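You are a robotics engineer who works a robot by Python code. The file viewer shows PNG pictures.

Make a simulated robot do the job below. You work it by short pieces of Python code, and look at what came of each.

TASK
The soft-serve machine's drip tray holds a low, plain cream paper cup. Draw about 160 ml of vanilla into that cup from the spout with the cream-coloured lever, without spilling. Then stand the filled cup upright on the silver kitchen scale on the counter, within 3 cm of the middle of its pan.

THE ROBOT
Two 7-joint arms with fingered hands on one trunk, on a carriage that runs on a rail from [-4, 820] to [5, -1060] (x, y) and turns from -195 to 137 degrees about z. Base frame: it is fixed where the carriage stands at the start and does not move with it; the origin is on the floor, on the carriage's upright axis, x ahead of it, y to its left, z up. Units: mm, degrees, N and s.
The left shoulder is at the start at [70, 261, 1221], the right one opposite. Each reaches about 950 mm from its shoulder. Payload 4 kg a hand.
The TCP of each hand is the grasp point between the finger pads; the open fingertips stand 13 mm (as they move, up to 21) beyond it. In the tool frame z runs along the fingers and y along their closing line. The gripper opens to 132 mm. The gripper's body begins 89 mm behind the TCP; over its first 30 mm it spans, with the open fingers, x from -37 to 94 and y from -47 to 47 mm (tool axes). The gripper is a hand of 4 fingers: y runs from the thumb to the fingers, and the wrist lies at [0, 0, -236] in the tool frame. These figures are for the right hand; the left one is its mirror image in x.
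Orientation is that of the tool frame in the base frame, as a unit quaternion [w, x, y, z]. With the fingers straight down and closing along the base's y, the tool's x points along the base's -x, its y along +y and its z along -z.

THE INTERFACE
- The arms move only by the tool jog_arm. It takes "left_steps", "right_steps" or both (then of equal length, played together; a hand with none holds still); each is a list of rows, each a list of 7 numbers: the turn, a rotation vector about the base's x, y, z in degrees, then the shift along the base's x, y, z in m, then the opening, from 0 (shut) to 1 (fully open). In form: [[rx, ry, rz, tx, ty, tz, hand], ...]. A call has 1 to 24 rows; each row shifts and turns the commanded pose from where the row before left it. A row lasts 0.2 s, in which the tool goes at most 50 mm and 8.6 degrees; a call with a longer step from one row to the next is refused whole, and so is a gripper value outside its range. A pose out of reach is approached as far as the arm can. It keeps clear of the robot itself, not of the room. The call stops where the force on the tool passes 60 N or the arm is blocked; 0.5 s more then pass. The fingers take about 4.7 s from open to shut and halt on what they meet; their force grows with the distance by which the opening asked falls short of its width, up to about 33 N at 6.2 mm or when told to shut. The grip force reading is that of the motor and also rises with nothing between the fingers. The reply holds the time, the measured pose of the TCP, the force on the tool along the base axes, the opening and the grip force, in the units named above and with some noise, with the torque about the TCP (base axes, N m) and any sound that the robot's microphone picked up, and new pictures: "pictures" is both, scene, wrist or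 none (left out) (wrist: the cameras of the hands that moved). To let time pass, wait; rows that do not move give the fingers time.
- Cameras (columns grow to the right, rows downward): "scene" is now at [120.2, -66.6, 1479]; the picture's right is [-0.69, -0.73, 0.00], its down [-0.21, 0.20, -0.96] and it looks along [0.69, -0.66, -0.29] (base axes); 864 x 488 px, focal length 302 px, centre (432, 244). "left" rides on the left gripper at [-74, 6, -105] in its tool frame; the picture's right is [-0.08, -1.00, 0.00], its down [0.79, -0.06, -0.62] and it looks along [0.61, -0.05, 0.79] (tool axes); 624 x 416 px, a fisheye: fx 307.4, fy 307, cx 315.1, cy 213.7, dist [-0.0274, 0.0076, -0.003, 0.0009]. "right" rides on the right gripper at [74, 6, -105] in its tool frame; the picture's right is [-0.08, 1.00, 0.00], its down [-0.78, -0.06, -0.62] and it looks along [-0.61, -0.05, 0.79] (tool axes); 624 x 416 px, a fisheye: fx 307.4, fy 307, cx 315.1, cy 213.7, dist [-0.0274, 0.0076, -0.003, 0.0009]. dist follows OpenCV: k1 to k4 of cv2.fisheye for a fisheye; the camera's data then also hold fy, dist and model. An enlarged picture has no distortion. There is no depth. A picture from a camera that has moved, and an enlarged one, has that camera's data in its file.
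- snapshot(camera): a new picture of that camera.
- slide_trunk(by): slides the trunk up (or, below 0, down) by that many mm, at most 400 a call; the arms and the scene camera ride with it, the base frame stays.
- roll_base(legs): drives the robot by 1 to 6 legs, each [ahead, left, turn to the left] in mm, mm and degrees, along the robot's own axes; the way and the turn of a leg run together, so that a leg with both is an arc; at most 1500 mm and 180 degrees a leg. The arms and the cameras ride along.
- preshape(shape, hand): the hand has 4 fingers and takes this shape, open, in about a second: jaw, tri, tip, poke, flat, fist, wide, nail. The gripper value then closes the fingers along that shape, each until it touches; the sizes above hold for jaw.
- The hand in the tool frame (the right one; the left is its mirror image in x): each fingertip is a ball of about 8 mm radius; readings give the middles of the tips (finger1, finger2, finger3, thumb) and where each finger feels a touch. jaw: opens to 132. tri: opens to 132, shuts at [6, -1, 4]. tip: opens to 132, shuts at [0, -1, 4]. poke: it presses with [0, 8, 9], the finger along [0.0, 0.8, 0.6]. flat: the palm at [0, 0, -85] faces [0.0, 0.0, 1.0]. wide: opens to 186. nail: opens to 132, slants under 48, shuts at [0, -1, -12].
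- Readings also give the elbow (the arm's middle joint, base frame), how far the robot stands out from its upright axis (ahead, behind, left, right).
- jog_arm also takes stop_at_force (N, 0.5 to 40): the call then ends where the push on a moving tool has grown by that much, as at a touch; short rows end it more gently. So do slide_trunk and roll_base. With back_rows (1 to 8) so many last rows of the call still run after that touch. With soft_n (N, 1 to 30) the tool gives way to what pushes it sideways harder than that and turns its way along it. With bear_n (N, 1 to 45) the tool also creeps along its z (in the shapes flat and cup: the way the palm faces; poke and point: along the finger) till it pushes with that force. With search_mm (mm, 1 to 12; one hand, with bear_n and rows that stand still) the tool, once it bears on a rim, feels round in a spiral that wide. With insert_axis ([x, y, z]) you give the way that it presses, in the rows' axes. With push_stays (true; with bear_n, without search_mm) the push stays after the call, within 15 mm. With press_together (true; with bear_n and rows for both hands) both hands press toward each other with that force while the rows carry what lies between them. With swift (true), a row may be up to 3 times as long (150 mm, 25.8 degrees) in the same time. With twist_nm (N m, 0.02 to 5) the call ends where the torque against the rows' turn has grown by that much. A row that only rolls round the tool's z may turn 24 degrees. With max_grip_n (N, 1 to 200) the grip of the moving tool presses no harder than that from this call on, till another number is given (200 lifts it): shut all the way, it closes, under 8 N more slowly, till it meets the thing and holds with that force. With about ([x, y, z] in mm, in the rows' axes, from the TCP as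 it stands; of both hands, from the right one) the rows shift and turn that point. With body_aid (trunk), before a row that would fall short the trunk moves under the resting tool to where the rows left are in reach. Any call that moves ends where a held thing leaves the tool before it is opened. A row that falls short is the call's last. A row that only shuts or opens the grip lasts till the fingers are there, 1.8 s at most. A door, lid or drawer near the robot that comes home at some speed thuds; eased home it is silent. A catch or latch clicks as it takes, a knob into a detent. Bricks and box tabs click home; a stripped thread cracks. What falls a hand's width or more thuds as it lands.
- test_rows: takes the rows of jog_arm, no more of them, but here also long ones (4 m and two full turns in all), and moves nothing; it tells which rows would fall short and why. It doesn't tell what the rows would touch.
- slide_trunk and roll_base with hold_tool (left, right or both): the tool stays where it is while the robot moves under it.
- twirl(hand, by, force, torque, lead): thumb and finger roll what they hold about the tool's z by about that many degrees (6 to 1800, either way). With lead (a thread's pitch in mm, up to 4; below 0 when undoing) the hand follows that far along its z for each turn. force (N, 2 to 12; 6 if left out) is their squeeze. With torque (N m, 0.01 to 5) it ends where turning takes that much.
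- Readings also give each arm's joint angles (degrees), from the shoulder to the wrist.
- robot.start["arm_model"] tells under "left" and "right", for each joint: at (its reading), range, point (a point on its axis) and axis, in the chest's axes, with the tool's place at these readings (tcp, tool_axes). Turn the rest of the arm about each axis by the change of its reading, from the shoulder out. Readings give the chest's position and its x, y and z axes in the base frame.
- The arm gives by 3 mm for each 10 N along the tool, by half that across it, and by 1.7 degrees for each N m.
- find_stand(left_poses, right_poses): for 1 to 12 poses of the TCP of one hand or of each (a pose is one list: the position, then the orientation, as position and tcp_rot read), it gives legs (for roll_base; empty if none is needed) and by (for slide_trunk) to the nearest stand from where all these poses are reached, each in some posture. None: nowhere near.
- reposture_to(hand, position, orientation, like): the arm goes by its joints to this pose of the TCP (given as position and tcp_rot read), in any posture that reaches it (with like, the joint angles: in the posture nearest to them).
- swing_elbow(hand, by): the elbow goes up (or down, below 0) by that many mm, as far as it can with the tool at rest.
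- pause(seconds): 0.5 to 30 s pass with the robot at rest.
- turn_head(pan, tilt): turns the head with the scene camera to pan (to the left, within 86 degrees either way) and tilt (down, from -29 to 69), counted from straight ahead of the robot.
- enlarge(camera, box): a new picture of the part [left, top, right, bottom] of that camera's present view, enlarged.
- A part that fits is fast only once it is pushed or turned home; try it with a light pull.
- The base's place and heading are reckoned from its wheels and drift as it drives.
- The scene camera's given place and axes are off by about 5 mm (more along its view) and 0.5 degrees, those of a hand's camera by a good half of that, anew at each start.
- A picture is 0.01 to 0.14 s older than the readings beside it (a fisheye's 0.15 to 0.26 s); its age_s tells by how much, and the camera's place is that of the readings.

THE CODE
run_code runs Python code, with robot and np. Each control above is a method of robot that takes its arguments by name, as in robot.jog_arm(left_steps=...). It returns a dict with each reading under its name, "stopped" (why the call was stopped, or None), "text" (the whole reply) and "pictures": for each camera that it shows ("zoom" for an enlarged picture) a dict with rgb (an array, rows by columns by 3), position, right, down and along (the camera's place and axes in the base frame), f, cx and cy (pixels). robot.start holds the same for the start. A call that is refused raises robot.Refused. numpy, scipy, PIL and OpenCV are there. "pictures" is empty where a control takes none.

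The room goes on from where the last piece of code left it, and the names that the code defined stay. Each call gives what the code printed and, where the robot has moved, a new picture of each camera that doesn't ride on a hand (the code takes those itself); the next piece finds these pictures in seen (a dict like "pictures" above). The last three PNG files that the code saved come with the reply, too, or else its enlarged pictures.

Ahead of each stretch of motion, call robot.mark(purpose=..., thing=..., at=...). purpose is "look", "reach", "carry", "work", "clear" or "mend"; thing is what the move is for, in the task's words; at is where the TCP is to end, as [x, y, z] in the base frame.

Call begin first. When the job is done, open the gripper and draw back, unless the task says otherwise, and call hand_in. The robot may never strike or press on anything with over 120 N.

Request:
begin()

```text
The code runs in /workdir/runs/start0.
time: 0.0
left_position: [480.9, -48.3, 1432.3]
left_tcp_rot: [0.0, -0.002, 1.0, -0.001]
left_wrist_force: [-0.2, -0.1, -0.5]
left_wrist_torque: [0.0, 0.02, -0.03]
left_opening: 131.9
left_finger_force: 0.1
left_shape: jaw
left_fingertips: [[-23.2, 73.6, 4.8], [0.0, 74.0, 5.0], [23.5, 74.3, 5.0], [0.1, -76.2, 4.5]]
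left_joint angles: [143.1, -8.1, -119.5, 34.7, -31.0, 115.2, -47.7]
left_elbow: [302.7, 181.3, 1503.3]
right_position: [386.0, -405.1, 1441.7]
right_tcp_rot: [0.0, 0.0, 1.0, -0.001]
right_wrist_force: [0.3, 1.0, 0.5]
right_wrist_torque: [0.02, 0.01, 0.03]
right_opening: 132.0
right_finger_force: 0.1
right_shape: jaw
right_fingertips: [[22.7, 73.7, 4.8], [0.3, 73.6, 5.0], [-23.3, 74.0, 5.5], [0.1, -75.0, 4.0]]
right_joint angles: [2.7, 146.7, 11.3, 76.0, -34.4, 110.6, 91.6]
right_elbow: [86.7, -460.3, 1538.1]
trunk travel left (down, up): [-699.0, 241.0]
robot x, y, heading: [0.9, 1.1, 0.0]
stands out: [582.0, 218.0, 1031.0, 1270.0]
chest position: [-0.4, -0.2, 1221.2]
chest axes: [[1.0, 0.0, 0.0], [0.0, 1.0, 0.0], [0.0, 0.0, 1.0]]
head pan, tilt: [-43.5, 16.9]
at 0 s; pictures: scene
```

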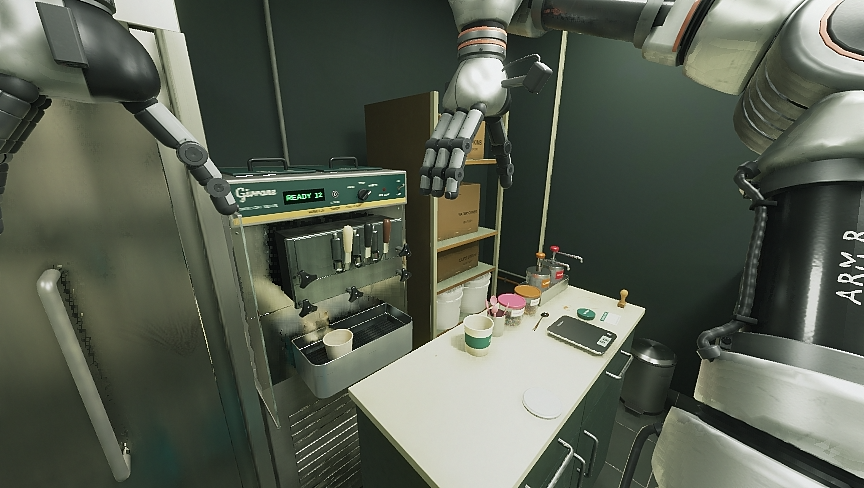

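```python
print(robot.start.keys())
print(robot.start['arm_model'])
p=robot.start['pictures']['scene']
print({k:v for k,v in p.items() if k!='rgb'})
from PIL import Image
z1=robot.enlarge(camera='scene',box=[220,150,440,410])
z2=robot.enlarge(camera='scene',box=[280,200,420,320])
z3=robot.enlarge(camera='scene',box=[440,230,660,430])
print(z1['text'])
```

```text
dict_keys(['stopped', 'text', 'time', 'left_position', 'left_tcp_rot', 'left_wrist_force', 'left_wrist_torque', 'left_opening', 'left_finger_force', 'left_shape', 'left_fingertips', 'left_joint angles', 'left_elbow', 'right_position', 'right_tcp_rot', 'right_wrist_force', 'right_wrist_torque', 'right_opening', 'right_finger_force', 'right_shape', 'right_fingertips', 'right_joint angles', 'right_elbow', 'trunk travel left (down, up)', 'robot x, y, heading', 'stands out', 'chest position', 'chest axes', 'head pan, tilt', 'pictures', 'arm_model'])
{'left': {'at': [143.1, -8.12, -119.48, 34.75, -31.03, 115.16, -47.66], 'range': [[-66.0, 170.0], [-23.0, 147.0], [-147.0, 147.0], [2.0, 144.0], [-164.0, 164.0], [-115.0, 115.0], [-172.0, 172.0]], 'point': [[70.0, 187.9, 0.0], [70.0, 261.0, 0.0], [136.4, 245.2, 88.5], [301.5, 181.4, 282.6], [374.8, 136.8, 352.0], [482.0, -47.6, 447.7], [482.0, -47.6, 392.7]], 'axis': [[0.0, -1.0, 0.0], [-0.7997, 0.0, 0.6004], [-0.5944, 0.1412, -0.7917], [0.7379, 0.4872, -0.4671], [-0.6706, 0.6072, -0.426], [0.6715, 0.741, -0.0009], [-0.0001, 0.0013, 1.0]], 'slides': [False, False, False, False, False, False, False], 'tcp': [482.0, -47.9, 211.4], 'tool_axes': [[-1.0, -0.0027, -0.0001], [-0.0027, 1.0, -0.0013], [0.0001, -0.0013, -1.0]]}, 'right': {'at': [2.71, 146.68, 11.32, 75.99, -34.39, 110.58, 91.61], 'range': [[-66.0, 170.0], [-23.0, 147.0], [-147.0, 147.0], [2.0, 144.0], [-164.0, 164.0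], [-115.0, 115.0], [-172.0, 172.0]], 'point': [[70.0, -188.0, 0.0], [70.0, -261.1, 0.0], [65.6, -322.5, 93.3], [85.8, -460.6, 315.8], [176.2, -475.8, 377.2], [384.6, -405.2, 456.2], [384.6, -405.2, 401.2]], 'axis': [[0.0, -1.0, 0.0], [-0.9989, 0.0, -0.0473], [-0.0395, -0.5494, 0.8346], [-0.2216, 0.8193, 0.5288], [0.9358, 0.0262, 0.3515], [-0.028, 0.9996, 0.0], [0.0, 0.0, -1.0]], 'slides': [False, False, False, False, False, False, False], 'tcp': [384.6, -405.2, 219.8], 'tool_axes': [[-1.0, 0.0001, 0.0], [0.0001, 1.0, 0.0], [0.0, 0.0, -1.0]]}}
{'position': array([ 120.2,  -66.6, 1479. ]), 'right': array([-0.688 , -0.7257,  0.    ]), 'down': array([-0.2104,  0.1995, -0.957 ]), 'along': array([ 0.6945, -0.6585, -0.2899]), 'f': 301.6, 'cx': 432.0, 'cy': 244.0, 'age_s': 0.041}
1.88 times; it has an f, cx and cy of its own
at 0 s; pictures: 002_zoom.png, 003_zoom.png, 004_zoom.png
```

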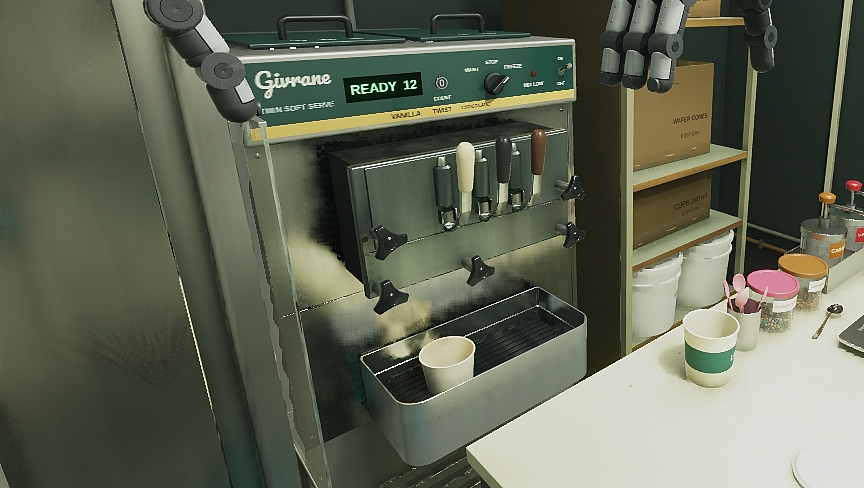

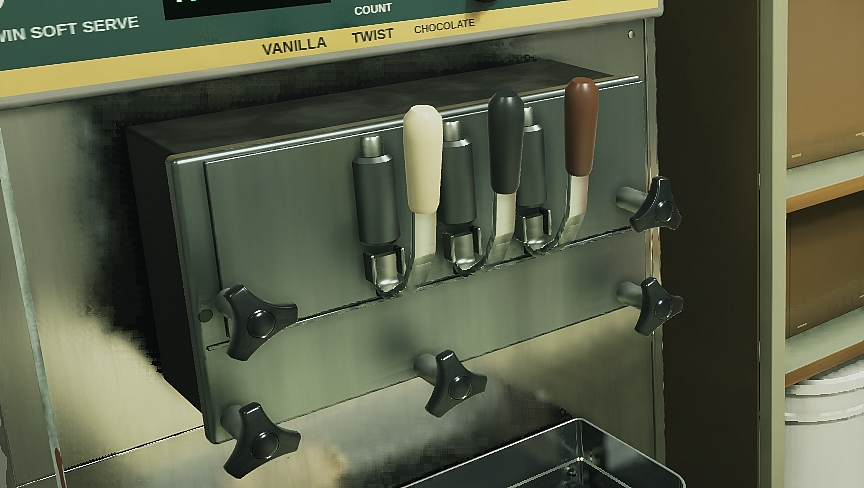

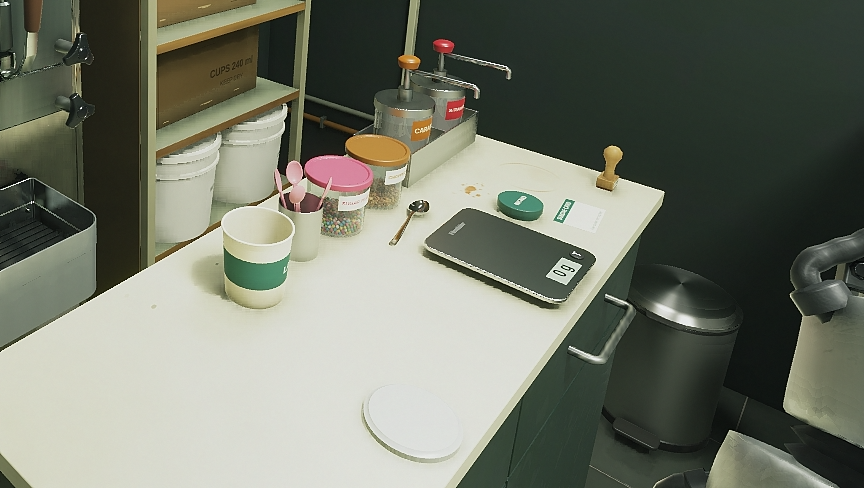

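```python
import cv2
S0=robot.start['pictures']['scene']
Z={}
Z['mach0']=z1['pictures']['zoom'];Z['lev0']=z2['pictures']['zoom'];Z['cnt0']=z3['pictures']['zoom']
def save(p,name,s=1):
    im=p['rgb'] if isinstance(p,dict) else p
    if s!=1: im=cv2.resize(im,None,fx=s,fy=s,interpolation=cv2.INTER_CUBIC)
    Image.fromarray(im).save(name)
L0=robot.snapshot(camera='left')['pictures']['left']
R0=robot.snapshot(camera='right')['pictures']['right']
print({k:v for k,v in L0.items() if k!='rgb'})
print({k:v for k,v in R0.items() if k!='rgb'})
print({k:v for k,v in Z['lev0'].items() if k!='rgb'})
Z['cup0']=robot.enlarge(camera='scene',box=[280,290,420,400])['pictures']['zoom']
save(L0,'L0.png',1.5);save(R0,'R0.png',1.5);save(Z['cup0'],'cup0.png')
```

```text
{'position': array([ 556.9,  -41.9, 1538. ]), 'right': array([ 0.0804, -0.9968,  0.0013]), 'down': array([-0.784 , -0.0623,  0.6177]), 'along': array([-0.6156, -0.0508, -0.7864]), 'f': 307.4, 'cx': 315.1, 'cy': 213.7, 'fy': 307.0, 'dist': array([-0.0274,  0.0076, -0.003 ,  0.0009]), 'model': 'fisheye', 'age_s': 0.227}
{'position': array([ 310.6, -399.9, 1545. ]), 'right': array([7.73e-02, 9.97e-01, 1.00e-04]), 'down': array([ 0.7846, -0.0609,  0.6169]), 'along': array([ 0.6151, -0.0476, -0.787 ]), 'f': 307.4, 'cx': 315.1, 'cy': 213.7, 'fy': 307.0, 'dist': array([-0.0274,  0.0076, -0.003 ,  0.0009]), 'model': 'fisheye', 'age_s': 0.245}
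{'position': array([ 120.2,  -66.6, 1479. ]), 'right': array([-0.688 , -0.7257,  0.    ]), 'down': array([-0.2104,  0.1995, -0.957 ]), 'along': array([ 0.6945, -0.6585, -0.2899]), 'f': 1226.6, 'cx': 765.5, 'cy': 178.9, 'age_s': 0.041}
at 0 s; pictures: L0.png, R0.png, cup0.png
```

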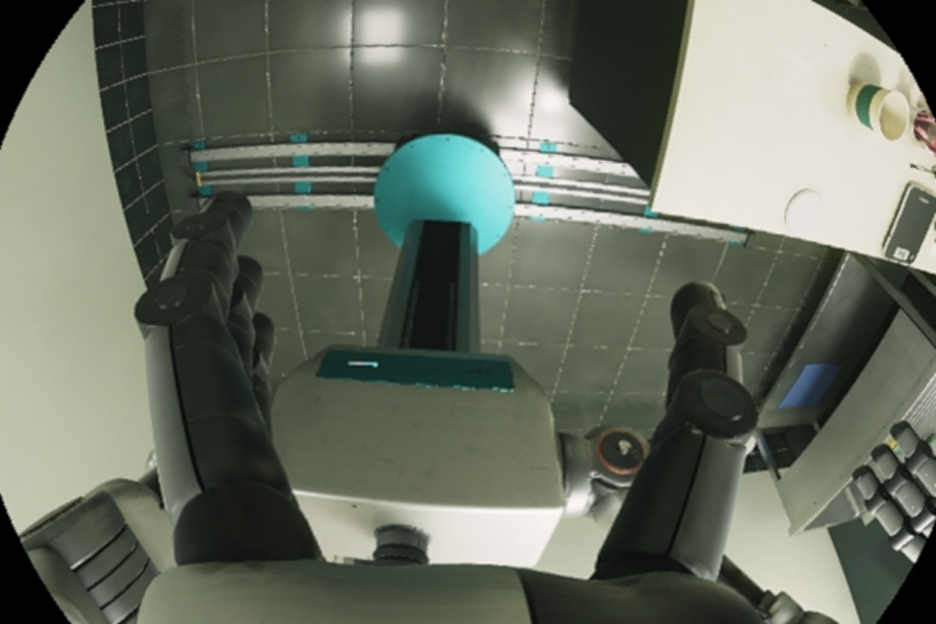

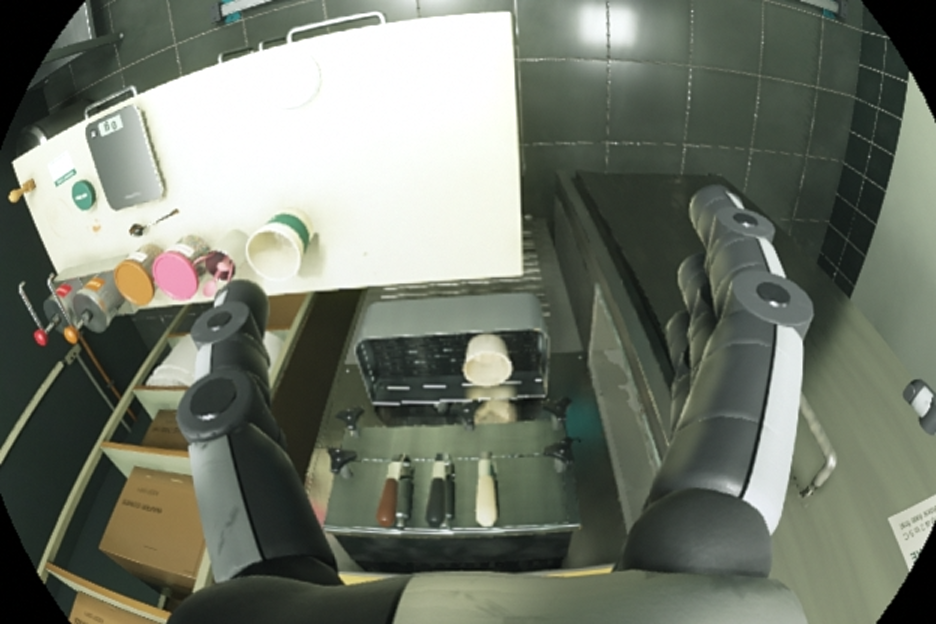

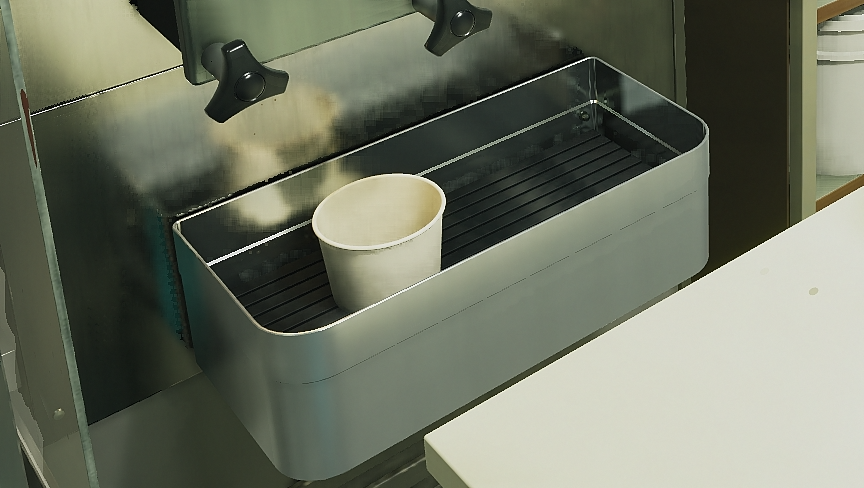

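```python
Z['Rcup']=robot.enlarge(camera='right',box=[230,185,390,285])['pictures']['zoom']
Z['Rlev']=robot.enlarge(camera='right',box=[210,255,400,375])['pictures']['zoom']
Z['Rsc']=robot.enlarge(camera='right',box=[20,50,170,160])['pictures']['zoom']
for k in ['Rcup','Rlev','Rsc']:
    save(Z[k],k+'.png'); print({a:b for a,b in Z[k].items() if a!='rgb'},Z[k]['rgb'].shape)
```

```text
{'position': array([ 310.6, -399.9, 1545. ]), 'right': array([7.73e-02, 9.97e-01, 1.00e-04]), 'down': array([ 0.7846, -0.0609,  0.6169]), 'along': array([ 0.6151, -0.0476, -0.787 ]), 'f': 1145.8, 'cx': 332.6, 'cy': 227.4, 'age_s': 0.245} (624, 624, 3)
{'position': array([ 310.6, -399.9, 1545. ]), 'right': array([7.73e-02, 9.97e-01, 1.00e-04]), 'down': array([ 0.7846, -0.0609,  0.6169]), 'along': array([ 0.6151, -0.0476, -0.787 ]), 'f': 869.1, 'cx': 347.8, 'cy': -14.3, 'age_s': 0.245} (624, 624, 3)
{'position': array([ 310.6, -399.9, 1545. ]), 'right': array([7.73e-02, 9.97e-01, 1.00e-04]), 'down': array([ 0.7846, -0.0609,  0.6169]), 'along': array([ 0.6151, -0.0476, -0.787 ]), 'f': 319.7, 'cx': 685.5, 'cy': 685.5, 'age_s': 0.245} (624, 624, 3)
at 0 s; pictures: Rcup.png, Rlev.png, Rsc.png
```

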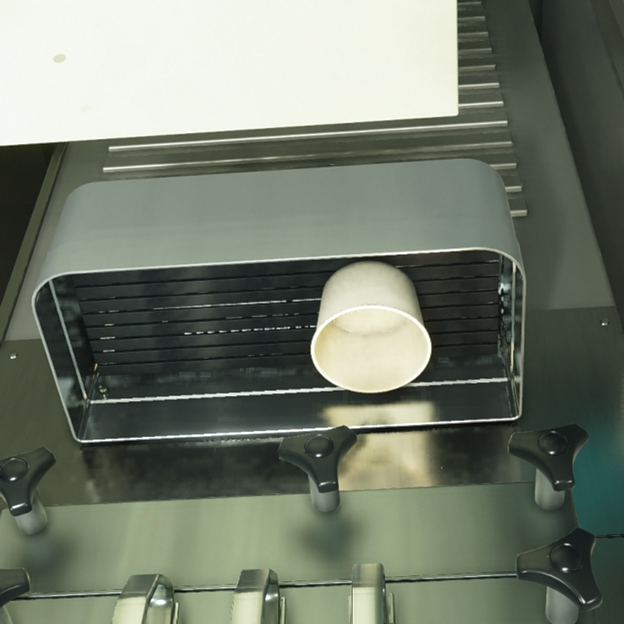

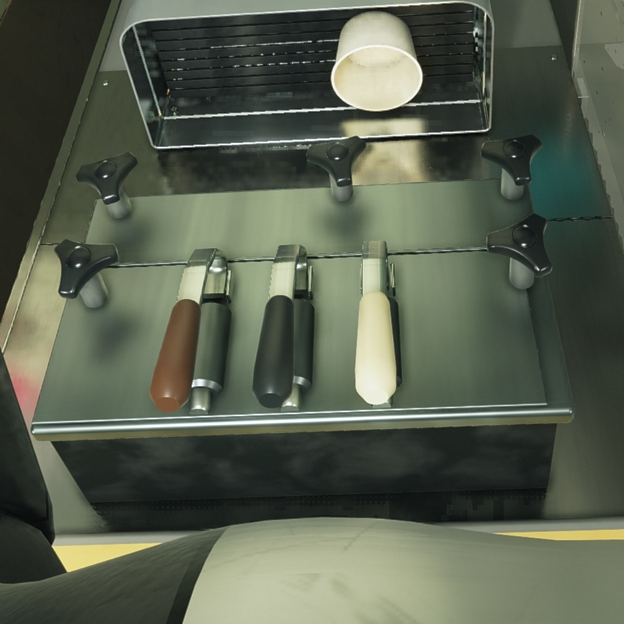

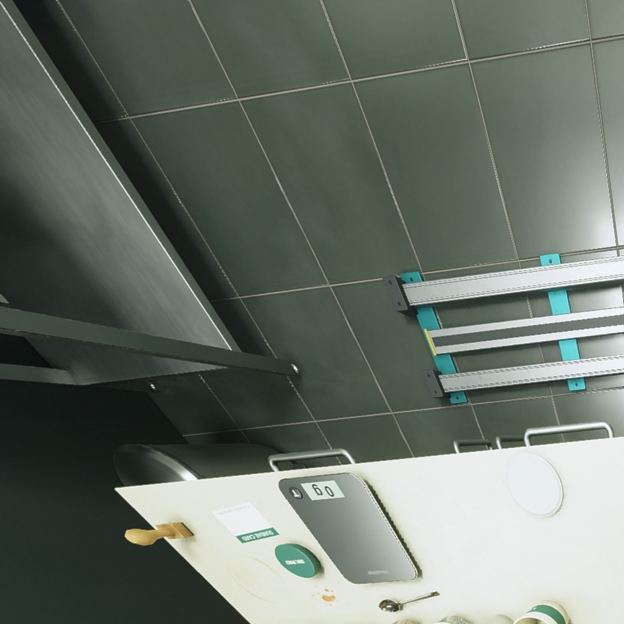

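```python
def ray(p,u,v):
    if p.get('model')=='fisheye':
        K=np.array([[p['f'],0,p['cx']],[0,p['fy'],p['cy']],[0,0,1.]])
        x,y=cv2.fisheye.undistortPoints(np.array([[[u,v]]],float),K,np.array(p['dist'],float))[0,0]
    else:
        x=(u-p['cx'])/p['f'];y=(v-p['cy'])/p.get('fy',p['f'])
    d=np.array(p['along'])+x*np.array(p['right'])+y*np.array(p['down'])
    return np.array(p['position'],float),d/np.linalg.norm(d)
def tri(*obs):
    A=np.zeros((3,3));b=np.zeros(3);rs=[ray(*o) for o in obs]
    for o,d in rs:
        M=np.eye(3)-np.outer(d,d);A+=M;b+=M@o
    X=np.linalg.solve(A,b)
    return X.round(1),[round(float(np.linalg.norm(np.cross(X-o,d))),1) for o,d in rs]
def onz(p,u,v,z):
    o,d=ray(p,u,v);return (o+d*(z-o[2])/d[2]).round(1)
def onplane(p,u,v,ax,val):
    o,d=ray(p,u,v);return (o+d*(val-o[ax])/d[ax]).round(1)
def proj(p,X):
    d=np.atleast_2d(np.array(X,float))-p['position']
    c=np.stack([d@p['right'],d@p['down'],d@p['along']],1)
    if p.get('model')=='fisheye':
        r=np.hypot(c[:,0],c[:,1]);th=np.arctan2(r,c[:,2]);k=p['dist']
        td=th*(1+k[0]*th**2+k[1]*th**4+k[2]*th**6+k[3]*th**8)
        return np.stack([p['cx']+p['f']*td*c[:,0]/r,p['cy']+p['fy']*td*c[:,1]/r],1)
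    return np.stack([p['cx']+p['f']*c[:,0]/c[:,2],p['cy']+p['f']*c[:,1]/c[:,2]],1)
print('cup rim centre',tri((Z['cup0'],379,211),(Z['Rcup'],371,349)))
print('van lever top',tri((Z['lev0'],423,109),(Z['Rlev'],376,394)))
print('van lever handle bottom',tri((Z['lev0'],425,211),(Z['Rlev'],375,296)))
print('tw lever top',tri((Z['lev0'],506,95),(Z['Rlev'],272,397)))
print('ch lever top',tri((Z['lev0'],582,81),(Z['Rlev'],168,402)))
print('knob mid',tri((Z['lev0'],461,387),(Z['Rlev'],337,152)))
print('knob LB',tri((Z['lev0'],265,445),(Z['Rlev'],515,146)))
print('knob LT',tri((Z['lev0'],261,323),(Z['Rlev'],524,236)))
print('knob RT',tri((Z['lev0'],666,209),(Z['Rlev'],79,259)))
print('knob RB',tri((Z['lev0'],664,309),(Z['Rlev'],104,169)))
print('counter corner',tri((Z['cup0'],425,436),(Z['Rcup'],458,115)))
print('counter spot',tri((Z['cup0'],813,291),(Z['Rcup'],59,58)))
print('tray back L',tri((Z['cup0'],175,222),(Z['Rcup'],520,418)))
print('tray back R',tri((Z['cup0'],594,57),(Z['Rcup'],78,441)))
print('lid',tri((Z['cnt0'],413,420),(Z['Rsc'],535,485)))
print('scale button',tri((Z['cnt0'],577,254),(Z['Rsc'],296,493)))
print('counter far corner',tri((Z['cnt0'],664,192),(Z['Rsc'],115,488)))
print('block top L',tri((Z['lev0'],170,158),(Z['Rlev'],572,413)))
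print('block top R',tri((Z['lev0'],641,76),(Z['Rlev'],33,430)))
print('block bot L',tri((Z['lev0'],212,443),(Z['Rlev'],528,177)))
```

```text
cup rim centre (array([ 915.2, -417. ,  924.5]), [1.5, 1.5])
van lever top (array([ 800.2, -421.1, 1299.6]), [1.4, 1.4])
van lever handle bottom (array([ 808.3, -420.6, 1231.8]), [1.0, 1.0])
tw lever top (array([ 800.9, -480.9, 1298.8]), [1.6, 1.6])
ch lever top (array([ 801.9, -541.6, 1298.9]), [1.6, 1.6])
knob mid (array([ 831. , -448.2, 1090.6]), [0.9, 0.9])
knob LB (array([ 826.9, -310.5, 1098.7]), [2.0, 2.0])
knob LT (array([ 826.6, -316.9, 1179.4]), [1.3, 1.3])
knob RT (array([ 824.2, -629.3, 1182.3]), [0.7, 0.7])
knob RB (array([ 832.7, -632.5, 1095. ]), [1.7, 1.7])
counter corner (array([ 728.5, -348. ,  898.3]), [0.8, 0.8])
counter spot (array([ 666.4, -602.8,  898.2]), [1.9, 1.9])
tray back L (array([ 992.3, -304.9,  930.5]), [0.7, 0.7])
tray back R (array([ 996.5, -657.8,  926.6]), [0.8, 0.8])
lid (array([ 359.1, -658.9,  907.6]), [1.7, 1.7])
scale button (array([  337.6, -1054.2,   925.5]), [1.3, 1.3])
counter far corner (array([  308.1, -1376.3,   905.8]), [2.1, 2.1])
block top L (array([ 887.5, -297.7, 1273.7]), [2.0, 2.0])
block top R (array([ 880.8, -652.8, 1274. ]), [1.3, 1.3])
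block bot L (array([ 881.4, -295.9, 1084.2]), [1.4, 1.4])
at 0 s; pictures: none, as the robot has not moved
```

```python
Z['cup1']=robot.enlarge(camera='scene',box=[300,318,380,370])['pictures']['zoom']
Z['Rcup1']=robot.enlarge(camera='right',box=[295,210,355,270])['pictures']['zoom']
Z['Rside']=robot.enlarge(camera='right',box=[340,160,480,380])['pictures']['zoom']
for k in ['cup1','Rcup1','Rside']:
    save(Z[k],k+'.png'); print({a:b for a,b in Z[k].items() if a in('f','cx','cy')},Z[k]['rgb'].shape)
```

```text
{'f': 2830.6, 'cx': 1295.4, 'cy': -694.5} (488, 864, 3)
{'f': 2327.8, 'cx': 234.9, 'cy': 108.5} (624, 624, 3)
{'f': 699.7, 'cx': 42.8, 'cy': 138.6} (624, 624, 3)
at 0 s; pictures: cup1.png, Rcup1.png, Rside.png
```

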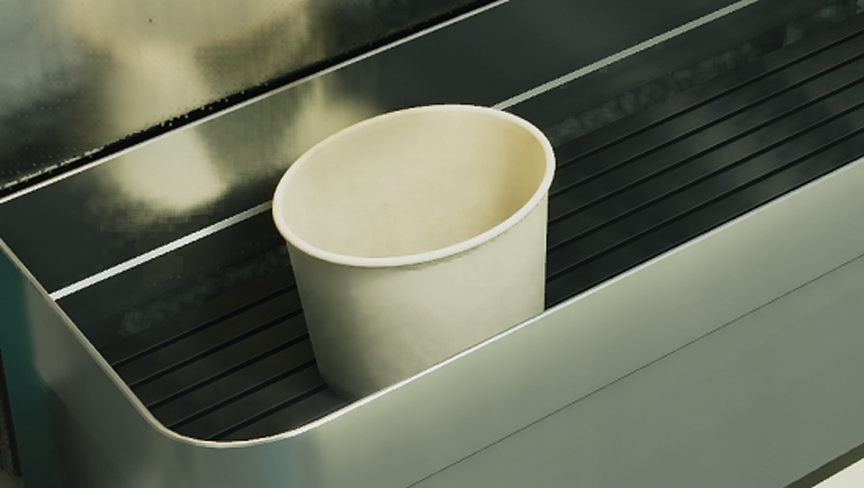

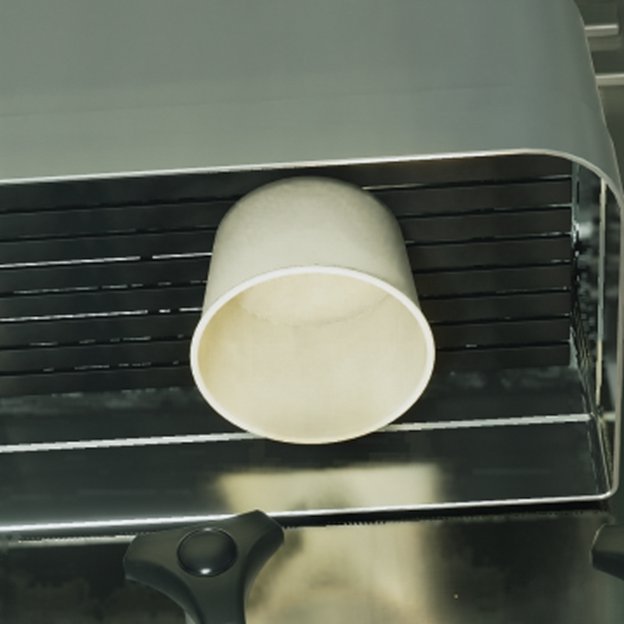

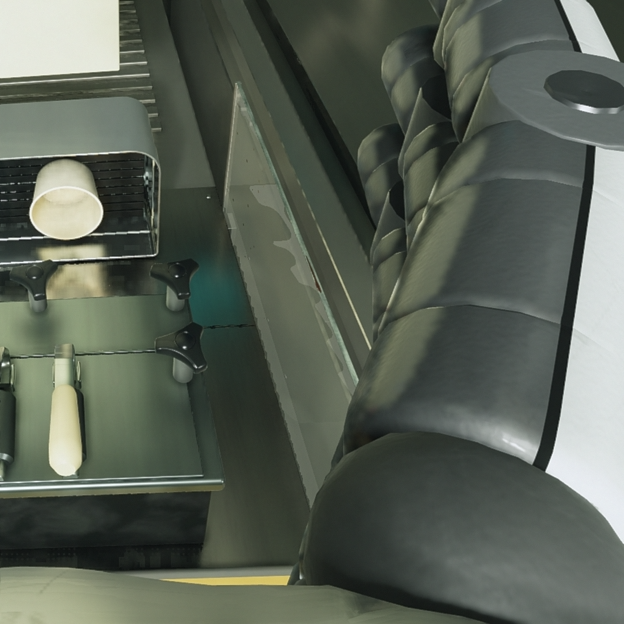

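```python
from scipy.optimize import least_squares
def circ(c,r,n=720):
    t=np.linspace(0,2*np.pi,n);return np.stack([c[0]+r*np.cos(t),c[1]+r*np.sin(t),np.full(n,c[2])],1)
def cdist(p,c,r,pts):
    P=proj(p,circ(c,r,2000));cen=P.mean(0);out=[]
    for q in pts:
        d=np.linalg.norm(P-q,axis=1);i=d.argmin()
        out.append(d[i]*np.sign(np.linalg.norm(q-cen)-np.linalg.norm(P[i]-cen)))
    return np.array(out)
def rres(p,c,r,pts):
    out=[]
    for u,v in pts:
        o,d=ray(p,u,v);X=o+d*(c[2]-o[2])/d[2];out.append(np.hypot(X[0]-c[0],X[1]-c[1])-r)
    return np.array(out)
a=np.array([[272,208],[555,163],[450,103],[380,267],[300,160],[520,218],[350,125],[300,250],[530,124],[450,254]],float)
b=np.array([[190,357],[435,352],[312,266],[313,444],[225,294],[400,291],[226,418],[400,415]],float)
r=least_squares(lambda x:np.r_[rres(Z['cup1'],x[:3],x[3],a),rres(Z['Rcup1'],x[:3],x[3],b)],[915,-417,925,45]);print(r.x,r.fun.round(1))
zc=r.x[2]
ra=least_squares(lambda x:rres(Z['cup1'],[x[0],x[1],zc],x[2],a),[915,-417,45]);print(ra.x,ra.fun.round(1))
rb=least_squares(lambda x:rres(Z['Rcup1'],[x[0],x[1],zc],x[2],b),[915,-417,45]);print(rb.x,rb.fun.round(1))
# base in right view
bb=np.array([[305,176],[250,190],[222,220],[360,188],[392,215]],float)
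r2=least_squares(lambda x:rres(Z['Rcup1'],[rb.x[0],rb.x[1],x[0]],x[1],bb),[860,36]);print('base',r2.x,r2.fun.round(1))
bi=np.array([[310,325],[245,307],[380,302],[275,320],[345,319]],float)
r3=least_squares(lambda x:rres(Z['Rcup1'],[rb.x[0],rb.x[1],x[0]],x[1],bi),[860,36]);print('inner base',r3.x,r3.fun.round(1))
def draw(p,curves,name,s=1,col=(255,0,0)):
    im=cv2.resize(p['rgb'],None,fx=s,fy=s,interpolation=cv2.INTER_CUBIC).copy()
    for C in curves:
        P=(proj(p,C)+0.5)*s-0.5
        if len(P)==1: cv2.circle(im,tuple(int(round(x)) for x in P[0]),3,col,1)
        else: cv2.polylines(im,[np.round(P*16).astype(np.int32)],False,col,1,cv2.LINE_AA,4)
    Image.fromarray(im).save(name)
draw(Z['cup1'],[circ([*ra.x[:2],zc],ra.x[2]),circ([*ra.x[:2],r2.x[0]],r2.x[1])],'a.png')
draw(Z['Rcup1'],[circ([*rb.x[:2],zc],rb.x[2]),circ([*rb.x[:2],r2.x[0]],r2.x[1])],'b.png')
# tray front rim: intersect planes
for z in [900,910,920,930]:
    print(z,onz(Z['cup1'],545,312,z),onz(Z['cup1'],860,162,z),onz(Z['Rcup1'],20,181,z),onz(Z['Rcup1'],500,152,z),'side',onz(Z['cup1'],55,298,z),onz(Z['Rcup1'],619,400,z))
print('pane bottom front',tri((S0,278,428),(Z['Rside'],238,81)))
for uv in [(424,243),(468,207),(598,257),(561,303)]: print(onz(Z['cnt0'],*uv,922))
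for uv in [(420,580),(350,584),(277,480),(358,473)]: print(onz(Z['Rsc'],*uv,922))
print('green cup',tri((Z['cnt0'],258,224),(R0,275/1.5,253/1.5)))
```

```text
[ 912.97510698 -416.7414587   927.38702738   45.326155  ] [ 0.9 -1.5  1.5  0.8  0.2 -1.5  1.9  0.7 -1.3 -0.4  0.9 -1.4  1.2 -1.
  1.5  0.1 -0.5 -2.1]
[ 913.9908951  -415.91824817   45.43494802] [-0.4 -0.4  1.2  0.9 -1.2 -0.4  0.8 -0.  -0.7  0.2]
[ 911.62113745 -417.77017789   45.13091925] [-0.  -0.1  0.1  0.4  0.   0.1 -0.3 -0.2]
base [866.09260375  36.06922212] [-0.1  0.8  0.2 -0.6 -0.3]
inner base [869.42464107  38.19774765] [ 0.2 -0.4  0.5 -0.3  0.1]
900 [ 857.1 -429.7  900. ] [ 856.3 -552.7  900. ] [ 841.9 -518.8  900. ] [ 841.7 -346.   900. ] side [ 973.9 -317.   900. ] [ 970.5 -300.6  900. ]
910 [ 844.4 -423.4  910. ] [ 843.5 -544.3  910. ] [ 833.6 -517.   910. ] [ 833.5 -346.8  910. ] side [ 959.2 -312.7  910. ] [ 960.3 -302.1  910. ]
920 [ 831.7 -417.1  920. ] [ 830.8 -535.9  920. ] [ 825.4 -515.1  920. ] [ 825.3 -347.7  920. ] side [ 944.4 -308.4  920. ] [ 950.  -303.7  920. ]
930 [ 818.9 -410.9  930. ] [ 818.1 -527.5  930. ] [ 817.1 -513.3  930. ] [ 817.  -348.5  930. ] side [ 929.7 -304.1  930. ] [ 939.8 -305.2  930. ]
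pane bottom front (array([ 810.1, -193.5,  818.3]), [3.1, 3.1])
[ 490.4 -937.6  922. ]
[  490.7 -1074.4   922. ]
[  318.7 -1071.5   922. ]
[ 318.8 -934.8  922. ]
[ 494.2 -937.9  922. ]
[  491.2 -1080.9   922. ]
[  316.9 -1074.9   922. ]
[ 318.1 -935.1  922. ]
green cup (array([ 591.1, -705. , 1003.3]), [2.3, 2.3])
at 0 s; pictures: a.png, b.png
```

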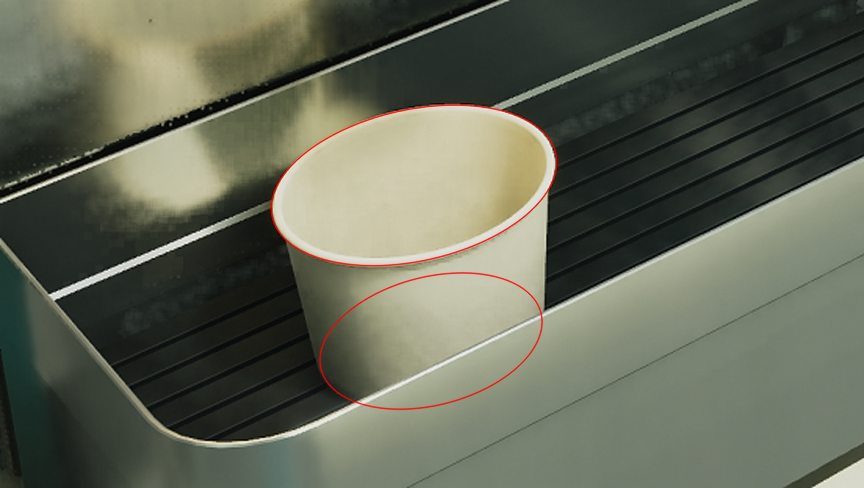

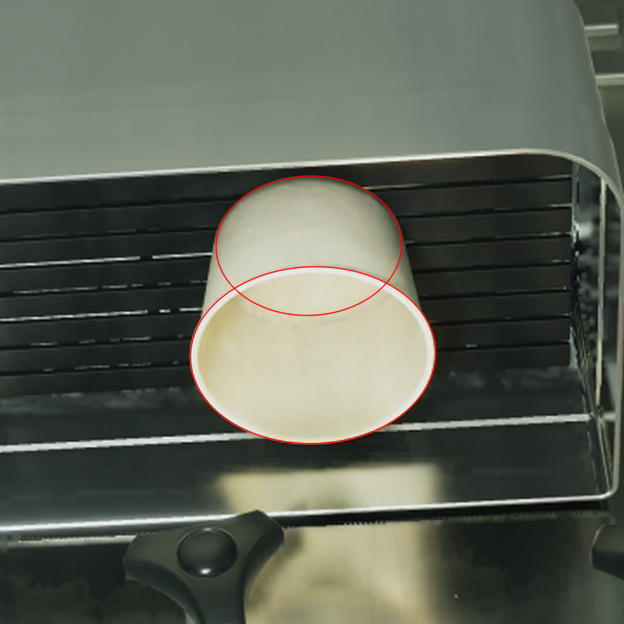

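```python
Z['lev1']=robot.enlarge(camera='scene',box=[315,218,400,280])['pictures']['zoom']
Z['hand']=robot.enlarge(camera='scene',box=[400,0,580,205])['pictures']['zoom']
Z['Rlev1']=robot.enlarge(camera='right',box=[248,280,343,360])['pictures']['zoom']
for k in ['lev1','hand','Rlev1']:
    save(Z[k],k+'.png',1.5); print({a:b for a,b in Z[k].items() if a in('f','cx','cy')},Z[k]['rgb'].shape)
```

```text
{'f': 2374.0, 'cx': 1018.4, 'cy': 204.6} (488, 864, 3)
{'f': 718.0, 'cx': 293.9, 'cy': 580.8} (488, 864, 3)
{'f': 1825.7, 'cx': 442.7, 'cy': -372.6} (624, 624, 3)
at 0 s; pictures: lev1.png, hand.png, Rlev1.png
```

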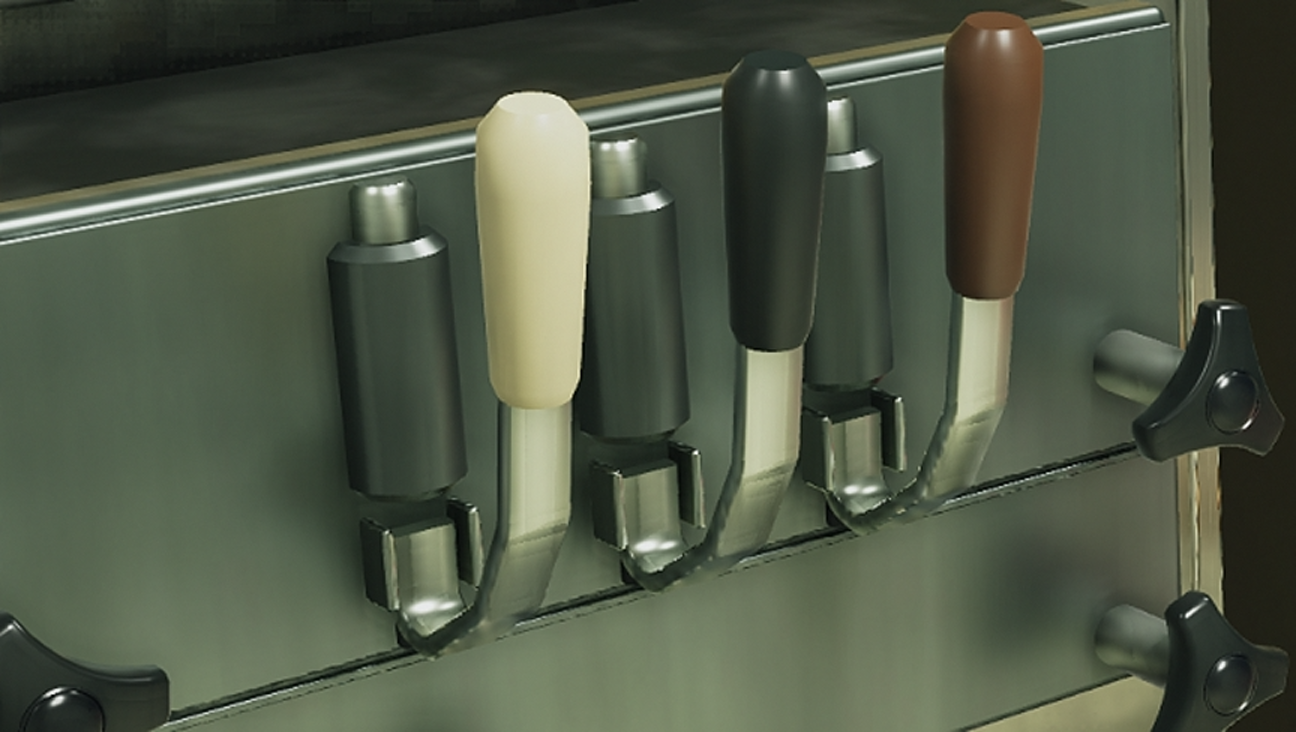

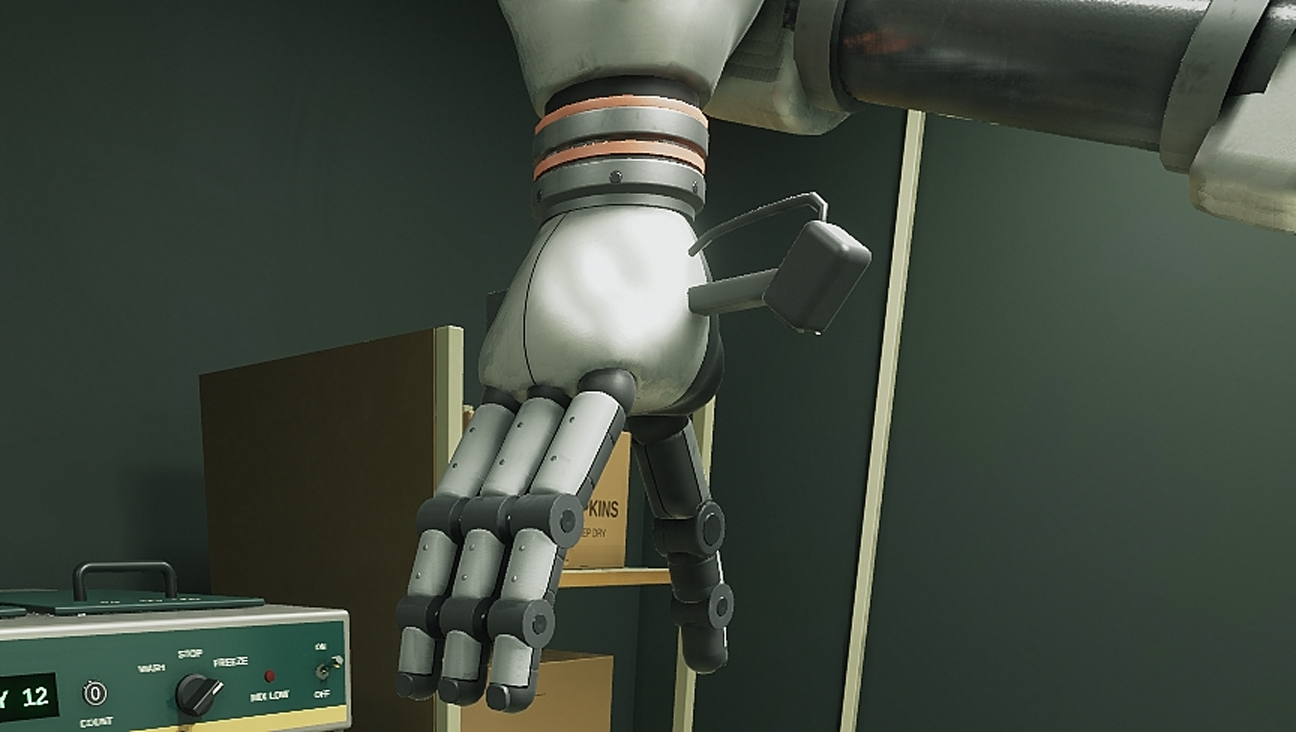

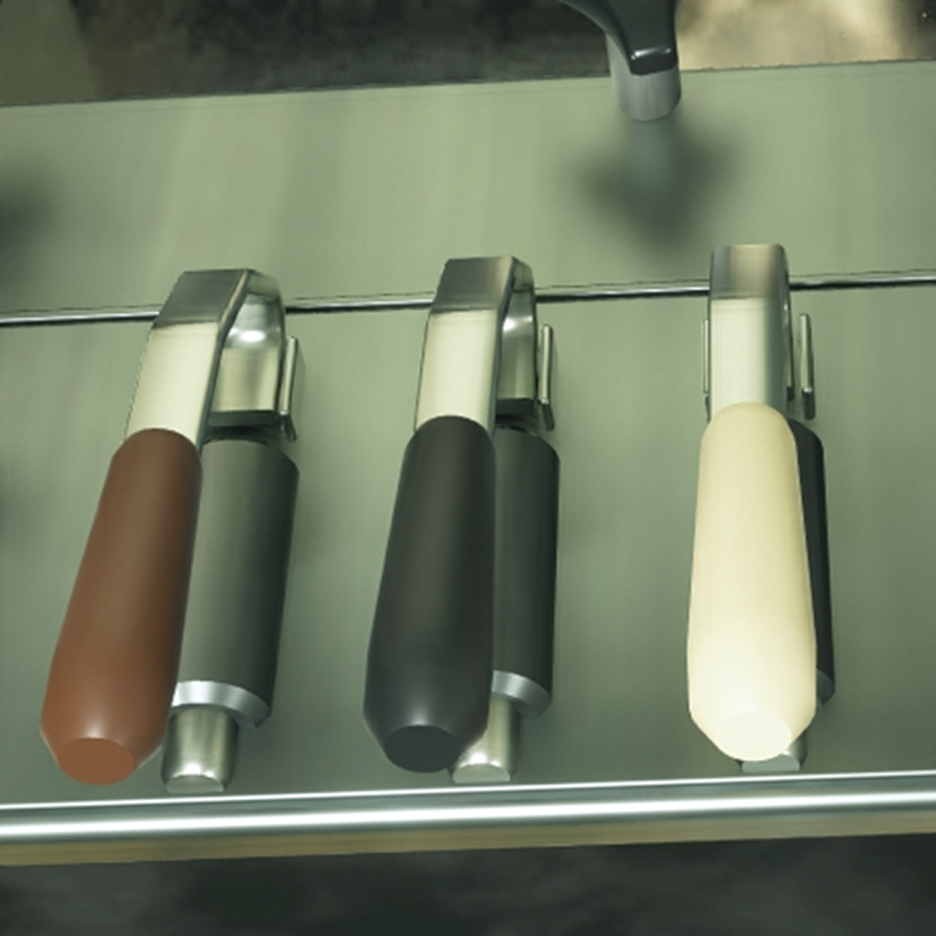

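```python
s=1.5
def T(a,b): return tri((Z['lev1'],a[0]/s,a[1]/s),(Z['Rlev1'],b[0]/s,b[1]/s))
print('van top',T((530,100),(754,736)))
print('tw top',T((775,60),(420,748)))
print('ch top',T((995,20),(96,760)))
print('van plunger top',T((382,183),(772,762)))
print('tw plunger top',T((615,143),(482,771)))
print('van bracket R top front',T((474,508),(811,416)))
print('van bracket R bot front',T((478,583),(804,316)))
print('tw bracket R top front',T((697,452),(548,426)))
print('tw bracket R bot front',T((700,525),(547,328)))
print('ch bracket R top front',T((900,398),(290,436)))
print('ch bracket R bot front',T((902,468),(294,340)))
print('tw bend',T((770,467),(462,311)))
for nm,uv in [('top',(530,100)),('shoulder',(533,130)),('hb',(535,395)),('bend',(535,530)),('b2',(510,620)),('low',(445,645)),('armtop',(420,525)),('cyl',(405,480))]:
    print(nm,onplane(Z['lev1'],uv[0]/s,uv[1]/s,1,-419.5))
# handle diameter
for a,b,v in [(476,590,135),(490,580,385)]:
    print(np.linalg.norm(np.cross(ray(Z['lev1'],a/s,v/s)[1],ray(Z['lev1'],b/s,v/s)[1]))*np.linalg.norm(np.array([803,-421,1270])-S0['position']))
from scipy.spatial.transform import Rotation as Rot
def q2R(q): return Rot.from_quat([q[1],q[2],q[3],q[0]]).as_matrix()
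def R2q(R):
    q=Rot.from_matrix(R).as_quat();return [float(q[3]),float(q[0]),float(q[1]),float(q[2])]
Pr=np.array(robot.start['right_position']);Rr=q2R(robot.start['right_tcp_rot'])
for uv in [(820,333),(870,260),(820,222),(765,300),(700,315),(815,195),(708,150),(533,150),(765,5),(498,5),(480,370),(722,370)]:
    X=onplane(Z['hand'],uv[0]/s,uv[1]/s,1,Pr[1]+6);print(uv,(Rr.T@(X-Pr)).round())
for a,b,v in [(533,708,150),(498,765,5)]:
    o,d=ray(Z['hand'],(a+b)/2/s,v/s);t=np.linalg.norm((Pr-o)[:2])/np.linalg.norm(d[:2])
    print('dia',np.linalg.norm(np.cross(ray(Z['hand'],a/s,v/s)[1],ray(Z['hand'],b/s,v/s)[1]))*t,'z',Pr[2]-(o+d*t)[2])
```

```text
van top (array([ 801.6, -421. , 1300.3]), [1.3, 1.3])
tw top (array([ 803.3, -482.3, 1299.2]), [1.2, 1.2])
ch top (array([ 802.8, -542.1, 1299.5]), [1.3, 1.3])
van plunger top (array([ 876.3, -420.9, 1268. ]), [0.9, 0.9])
tw plunger top (array([ 877.9, -481.7, 1266.7]), [0.8, 0.8])
van bracket R top front (array([ 834.9, -411.6, 1207.4]), [6.0, 6.0])
van bracket R bot front (array([ 831.6, -410.9, 1188.1]), [3.2, 3.2])
tw bracket R top front (array([ 834.5, -468.3, 1207.2]), [6.1, 6.1])
tw bracket R bot front (array([ 831.8, -467.9, 1187.7]), [3.6, 3.6])
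ch bracket R top front (array([ 832.9, -524.1, 1208.1]), [6.0, 6.0])
ch bracket R bot front (array([ 830.8, -524. , 1188.5]), [3.6, 3.6])
tw bend (array([ 815.1, -481.6, 1199.4]), [1.5, 1.5])
top [ 800.2 -419.5 1301.9]
shoulder [ 800.  -419.5 1295.4]
hb [ 809.2 -419.5 1233.8]
bend [ 814.6 -419.5 1200.8]
b2 [ 830.4 -419.5 1174.6]
low [ 864.6 -419.5 1158.3]
armtop [ 871.7 -419.5 1186.6]
cyl [ 877.3 -419.5 1196.3]
23.645916090994284
18.68948385849737
(820, 333) [ 83.   6. -99.]
(870, 260) [  97.    6. -117.]
(820, 222) [  80.    6. -130.]
(765, 300) [  63.    6. -111.]
(700, 315) [  39.    6. -110.]
(815, 195) [  77.    6. -137.]
(708, 150) [  38.    6. -157.]
(533, 150) [ -36.    6. -174.]
(765, 5) [  55.    6. -191.]
(498, 5) [ -55.    6. -223.]
(480, 370) [ -62.    6. -104.]
(722, 370) [ 49.   6. -92.]
dia 59.29331732618305 z -167.1446128835821
dia 87.06614952728434 z -208.8988344258696
at 0 s; pictures: none, as the robot has not moved
```

```python
print('van bracket L top front',T((385,530),(811,416)),T((392,608),(804,316)))
print('tw bracket L',T((617,473),(548,426)),T((622,546),(547,328)))
AM=robot.start['arm_model']
def fk(side,q):
    m=AM[side];R=np.eye(3);t=np.zeros(3);pts=[]
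    for i in range(7):
        p=np.array(m['point'][i]);a=np.array(m['axis'][i]);a=a/np.linalg.norm(a)
        pts.append(R@p+t)
        Ri=Rot.from_rotvec(a*np.radians(q[i]-m['at'][i])).as_matrix()
        t=t+R@(p-Ri@p);R=R@Ri
    return R@np.array(m['tcp'])+t,R@np.array(m['tool_axes']).T,np.array(pts)
def Rz(a): return Rot.from_euler('z',a,degrees=True).as_matrix()
def Ry(a): return Rot.from_euler('y',a,degrees=True).as_matrix()
def ori(tilt,yaw):
    # fingers forward, tilted down; tool x on the lower side, y to the left
    return Rz(yaw)@Ry(-(90-tilt))@np.diag([-1.,1,-1])
def ik(side,P,R,chest,head,q0,w=0.02):
    Rc=Rz(head);Pc=Rc.T@(np.array(P)-chest);Rt=Rc.T@R;rg=np.array(AM[side]['range'])
    def f(q):
        p,r,_=fk(side,q);return np.r_[p-Pc,300*Rot.from_matrix(r@Rt.T).as_rotvec(),w*(q-np.array(q0))]
    r=least_squares(f,np.clip(q0,rg[:,0]+1,rg[:,1]-1),bounds=(rg[:,0],rg[:,1]))
    return r.x.round(),round(float(np.linalg.norm(r.fun[:6])),1),(Rc@fk(side,r.x)[2][3]+chest).round()
for e in [2,10,20,30,45,60]:
    pts=fk('right',[0,0,0,e,0,0,0])[2];print(e,np.linalg.norm(pts[5]-pts[1]).round())
print(fk('right',[0]*7)); print(fk('left',[0]*7)[:2])
for yr,hd in [(-380,0),(-380,12),(-320,8)]:
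    ch=np.array([0,yr,1221.]);print(yr,hd)
    for nm,side,P,R in [('lever','left',[806,-421,1266],ori(8,-30)),('cup','right',[910,-417,908],ori(43,0)),('wait','right',[740,-560,1060],ori(43,20)),('scale','right',[425,-1005,965],ori(43,-45))]:
        for q0 in [AM[side]['at'],[40,40,0,60,0,0,0]]:
            print('  ',nm,*ik(side,P,R,ch,hd,q0))
print(robot.find_stand(left_poses=[[806,-421,1266]+R2q(ori(8,-30))],right_poses=[[910,-417,908]+R2q(ori(43,0)),[425,-1005,965]+R2q(ori(43,-45))]))
```

```text
van bracket L top front (array([ 872.8, -410.4, 1188.5]), [1.4, 1.4]) (array([ 867.7, -409.6, 1168.5]), [1.3, 1.3])
tw bracket L (array([ 872.9, -471. , 1187.9]), [1.6, 1.6]) (array([ 867.9, -470. , 1168.3]), [1.2, 1.2])
2 707.0
10 709.0
20 706.0
30 698.0
45 677.0
60 644.0
(array([  70.01343402, -325.77880102, -939.39150041]), array([[ 1.60405124e-05,  9.99999999e-01,  1.10099013e-04],
       [ 9.99999999e-01, -1.60519583e-05,  1.03959336e-04],
       [ 1.03961103e-04,  1.10097346e-04, -9.99999989e-01]]), array([[  70.        , -188.        ,    0.        ],
       [  70.        , -261.1       ,    0.        ],
       [  70.01997751, -261.10120391, -111.77750042],
       [ 101.34457604, -261.11775007, -372.55454936],
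       [  69.99999011, -261.08965894, -478.34054154],
       [  69.98740661, -325.803377  , -702.99150312],
       [  69.99346206, -325.79765924, -757.99150249]]))
(array([  70.10395801,  325.709604  , -939.31426209]), array([[-2.92965847e-06,  1.00000449e+00,  5.34562644e-05],
       [ 1.00000365e+00,  3.05855061e-06,  2.41672799e-05],
       [ 2.06571939e-05,  5.37265327e-05, -1.00000085e+00]]))
-380 0
   lever [ 105.   19.  -92.   76. -139.   30.  -28.] 0.0 [ 420.  -25. 1311.]
   lever [ 56. -23. -13.  85.   4. -62.  86.] 0.0 [ 369. -271. 1056.]
   cup [-66. 147.  39. 101.  32. -27.  20.] 244.6 [ 375. -828. 1330.]
   cup [  79.  -14. -129.   21.   77.  -34.  -28.] 2.0 [ 416. -529. 1136.]
   wait [-60. 147.  46.  87. -94.  25. 133.] 0.0 [ 361. -825. 1366.]
   wait [ 58.  34. -52. 107.  40. -76. -53.] 0.0 [ 355. -829. 1068.]
   scale [  75.  104.  -86.  125. -141.   65.  172.] 0.1 [   15. -1010.  1238.]
   scale [ 18. 110. -63. 135.  12. -58.  32.] 0.0 [   53. -1000.  1323.]
-380 12
   lever [ 106.    0.  -97.   57. -124.   18.  -39.] 0.0 [ 372.  -65. 1320.]
   lever [ 63. -23. -31.  70.  13. -50.  98.] 0.0 [ 353. -202. 1093.]
   cup [-66. 147.  30.  96.  34. -30.  27.] 145.1 [ 460. -743. 1327.]
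   cup [ 54.   4. -38.  51.   1. -60. -46.] 0.0 [ 434. -561. 1023.]
   wait [ -48.  131.   35.   99. -105.   29.  143.] 0.0 [ 383. -841. 1375.]
   wait [ 49.  52. -43. 119.  42. -77. -47.] 0.0 [ 376. -856. 1078.]
   scale [  76.  125.  -92.  128. -141.   58.  172.] 0.0 [  14. -976. 1266.]
   scale [-38.  32.  46. 139.  16. -86. -40.] 0.0 [   2. -869.  969.]
-320 8
   lever [ 108.   -2.  -98.   56. -132.   23.  -28.] 0.0 [ 391.  -48. 1329.]
   lever [ 64. -23. -35.  67.   7. -48. 107.] 0.0 [ 366. -169. 1098.]
   cup [-66. 147.  30.  95.  33. -27.  25.] 145.0 [ 433. -714. 1327.]
   cup [ 55.   5. -39.  51.   5. -58. -49.] 0.0 [ 424. -538. 1027.]
   wait [-40. 145.   6.  97. -52.   1. 100.] 0.0 [ 356. -746. 1435.]
   wait [ 50.  53. -42. 115.  46. -72. -54.] 0.0 [ 341. -825. 1083.]
   scale [  60.  119.  -83.  118. -138.   47.  172.] 0.0 [  21. -924. 1301.]
   scale [ 30. 122. -87. 126.   2. -40.  42.] 0.0 [  69. -910. 1369.]
{'stopped': None, 'text': 'legs: [[2.1, -445.5, 0.0], [0.0, 0.0, 15.0]]\nby: 0.0', 'legs': [[2.1, -445.5, 0.0], [0.0, 0.0, 15.0]], 'by': 0.0, 'pictures': {}}
at 0 s; pictures: scene
```

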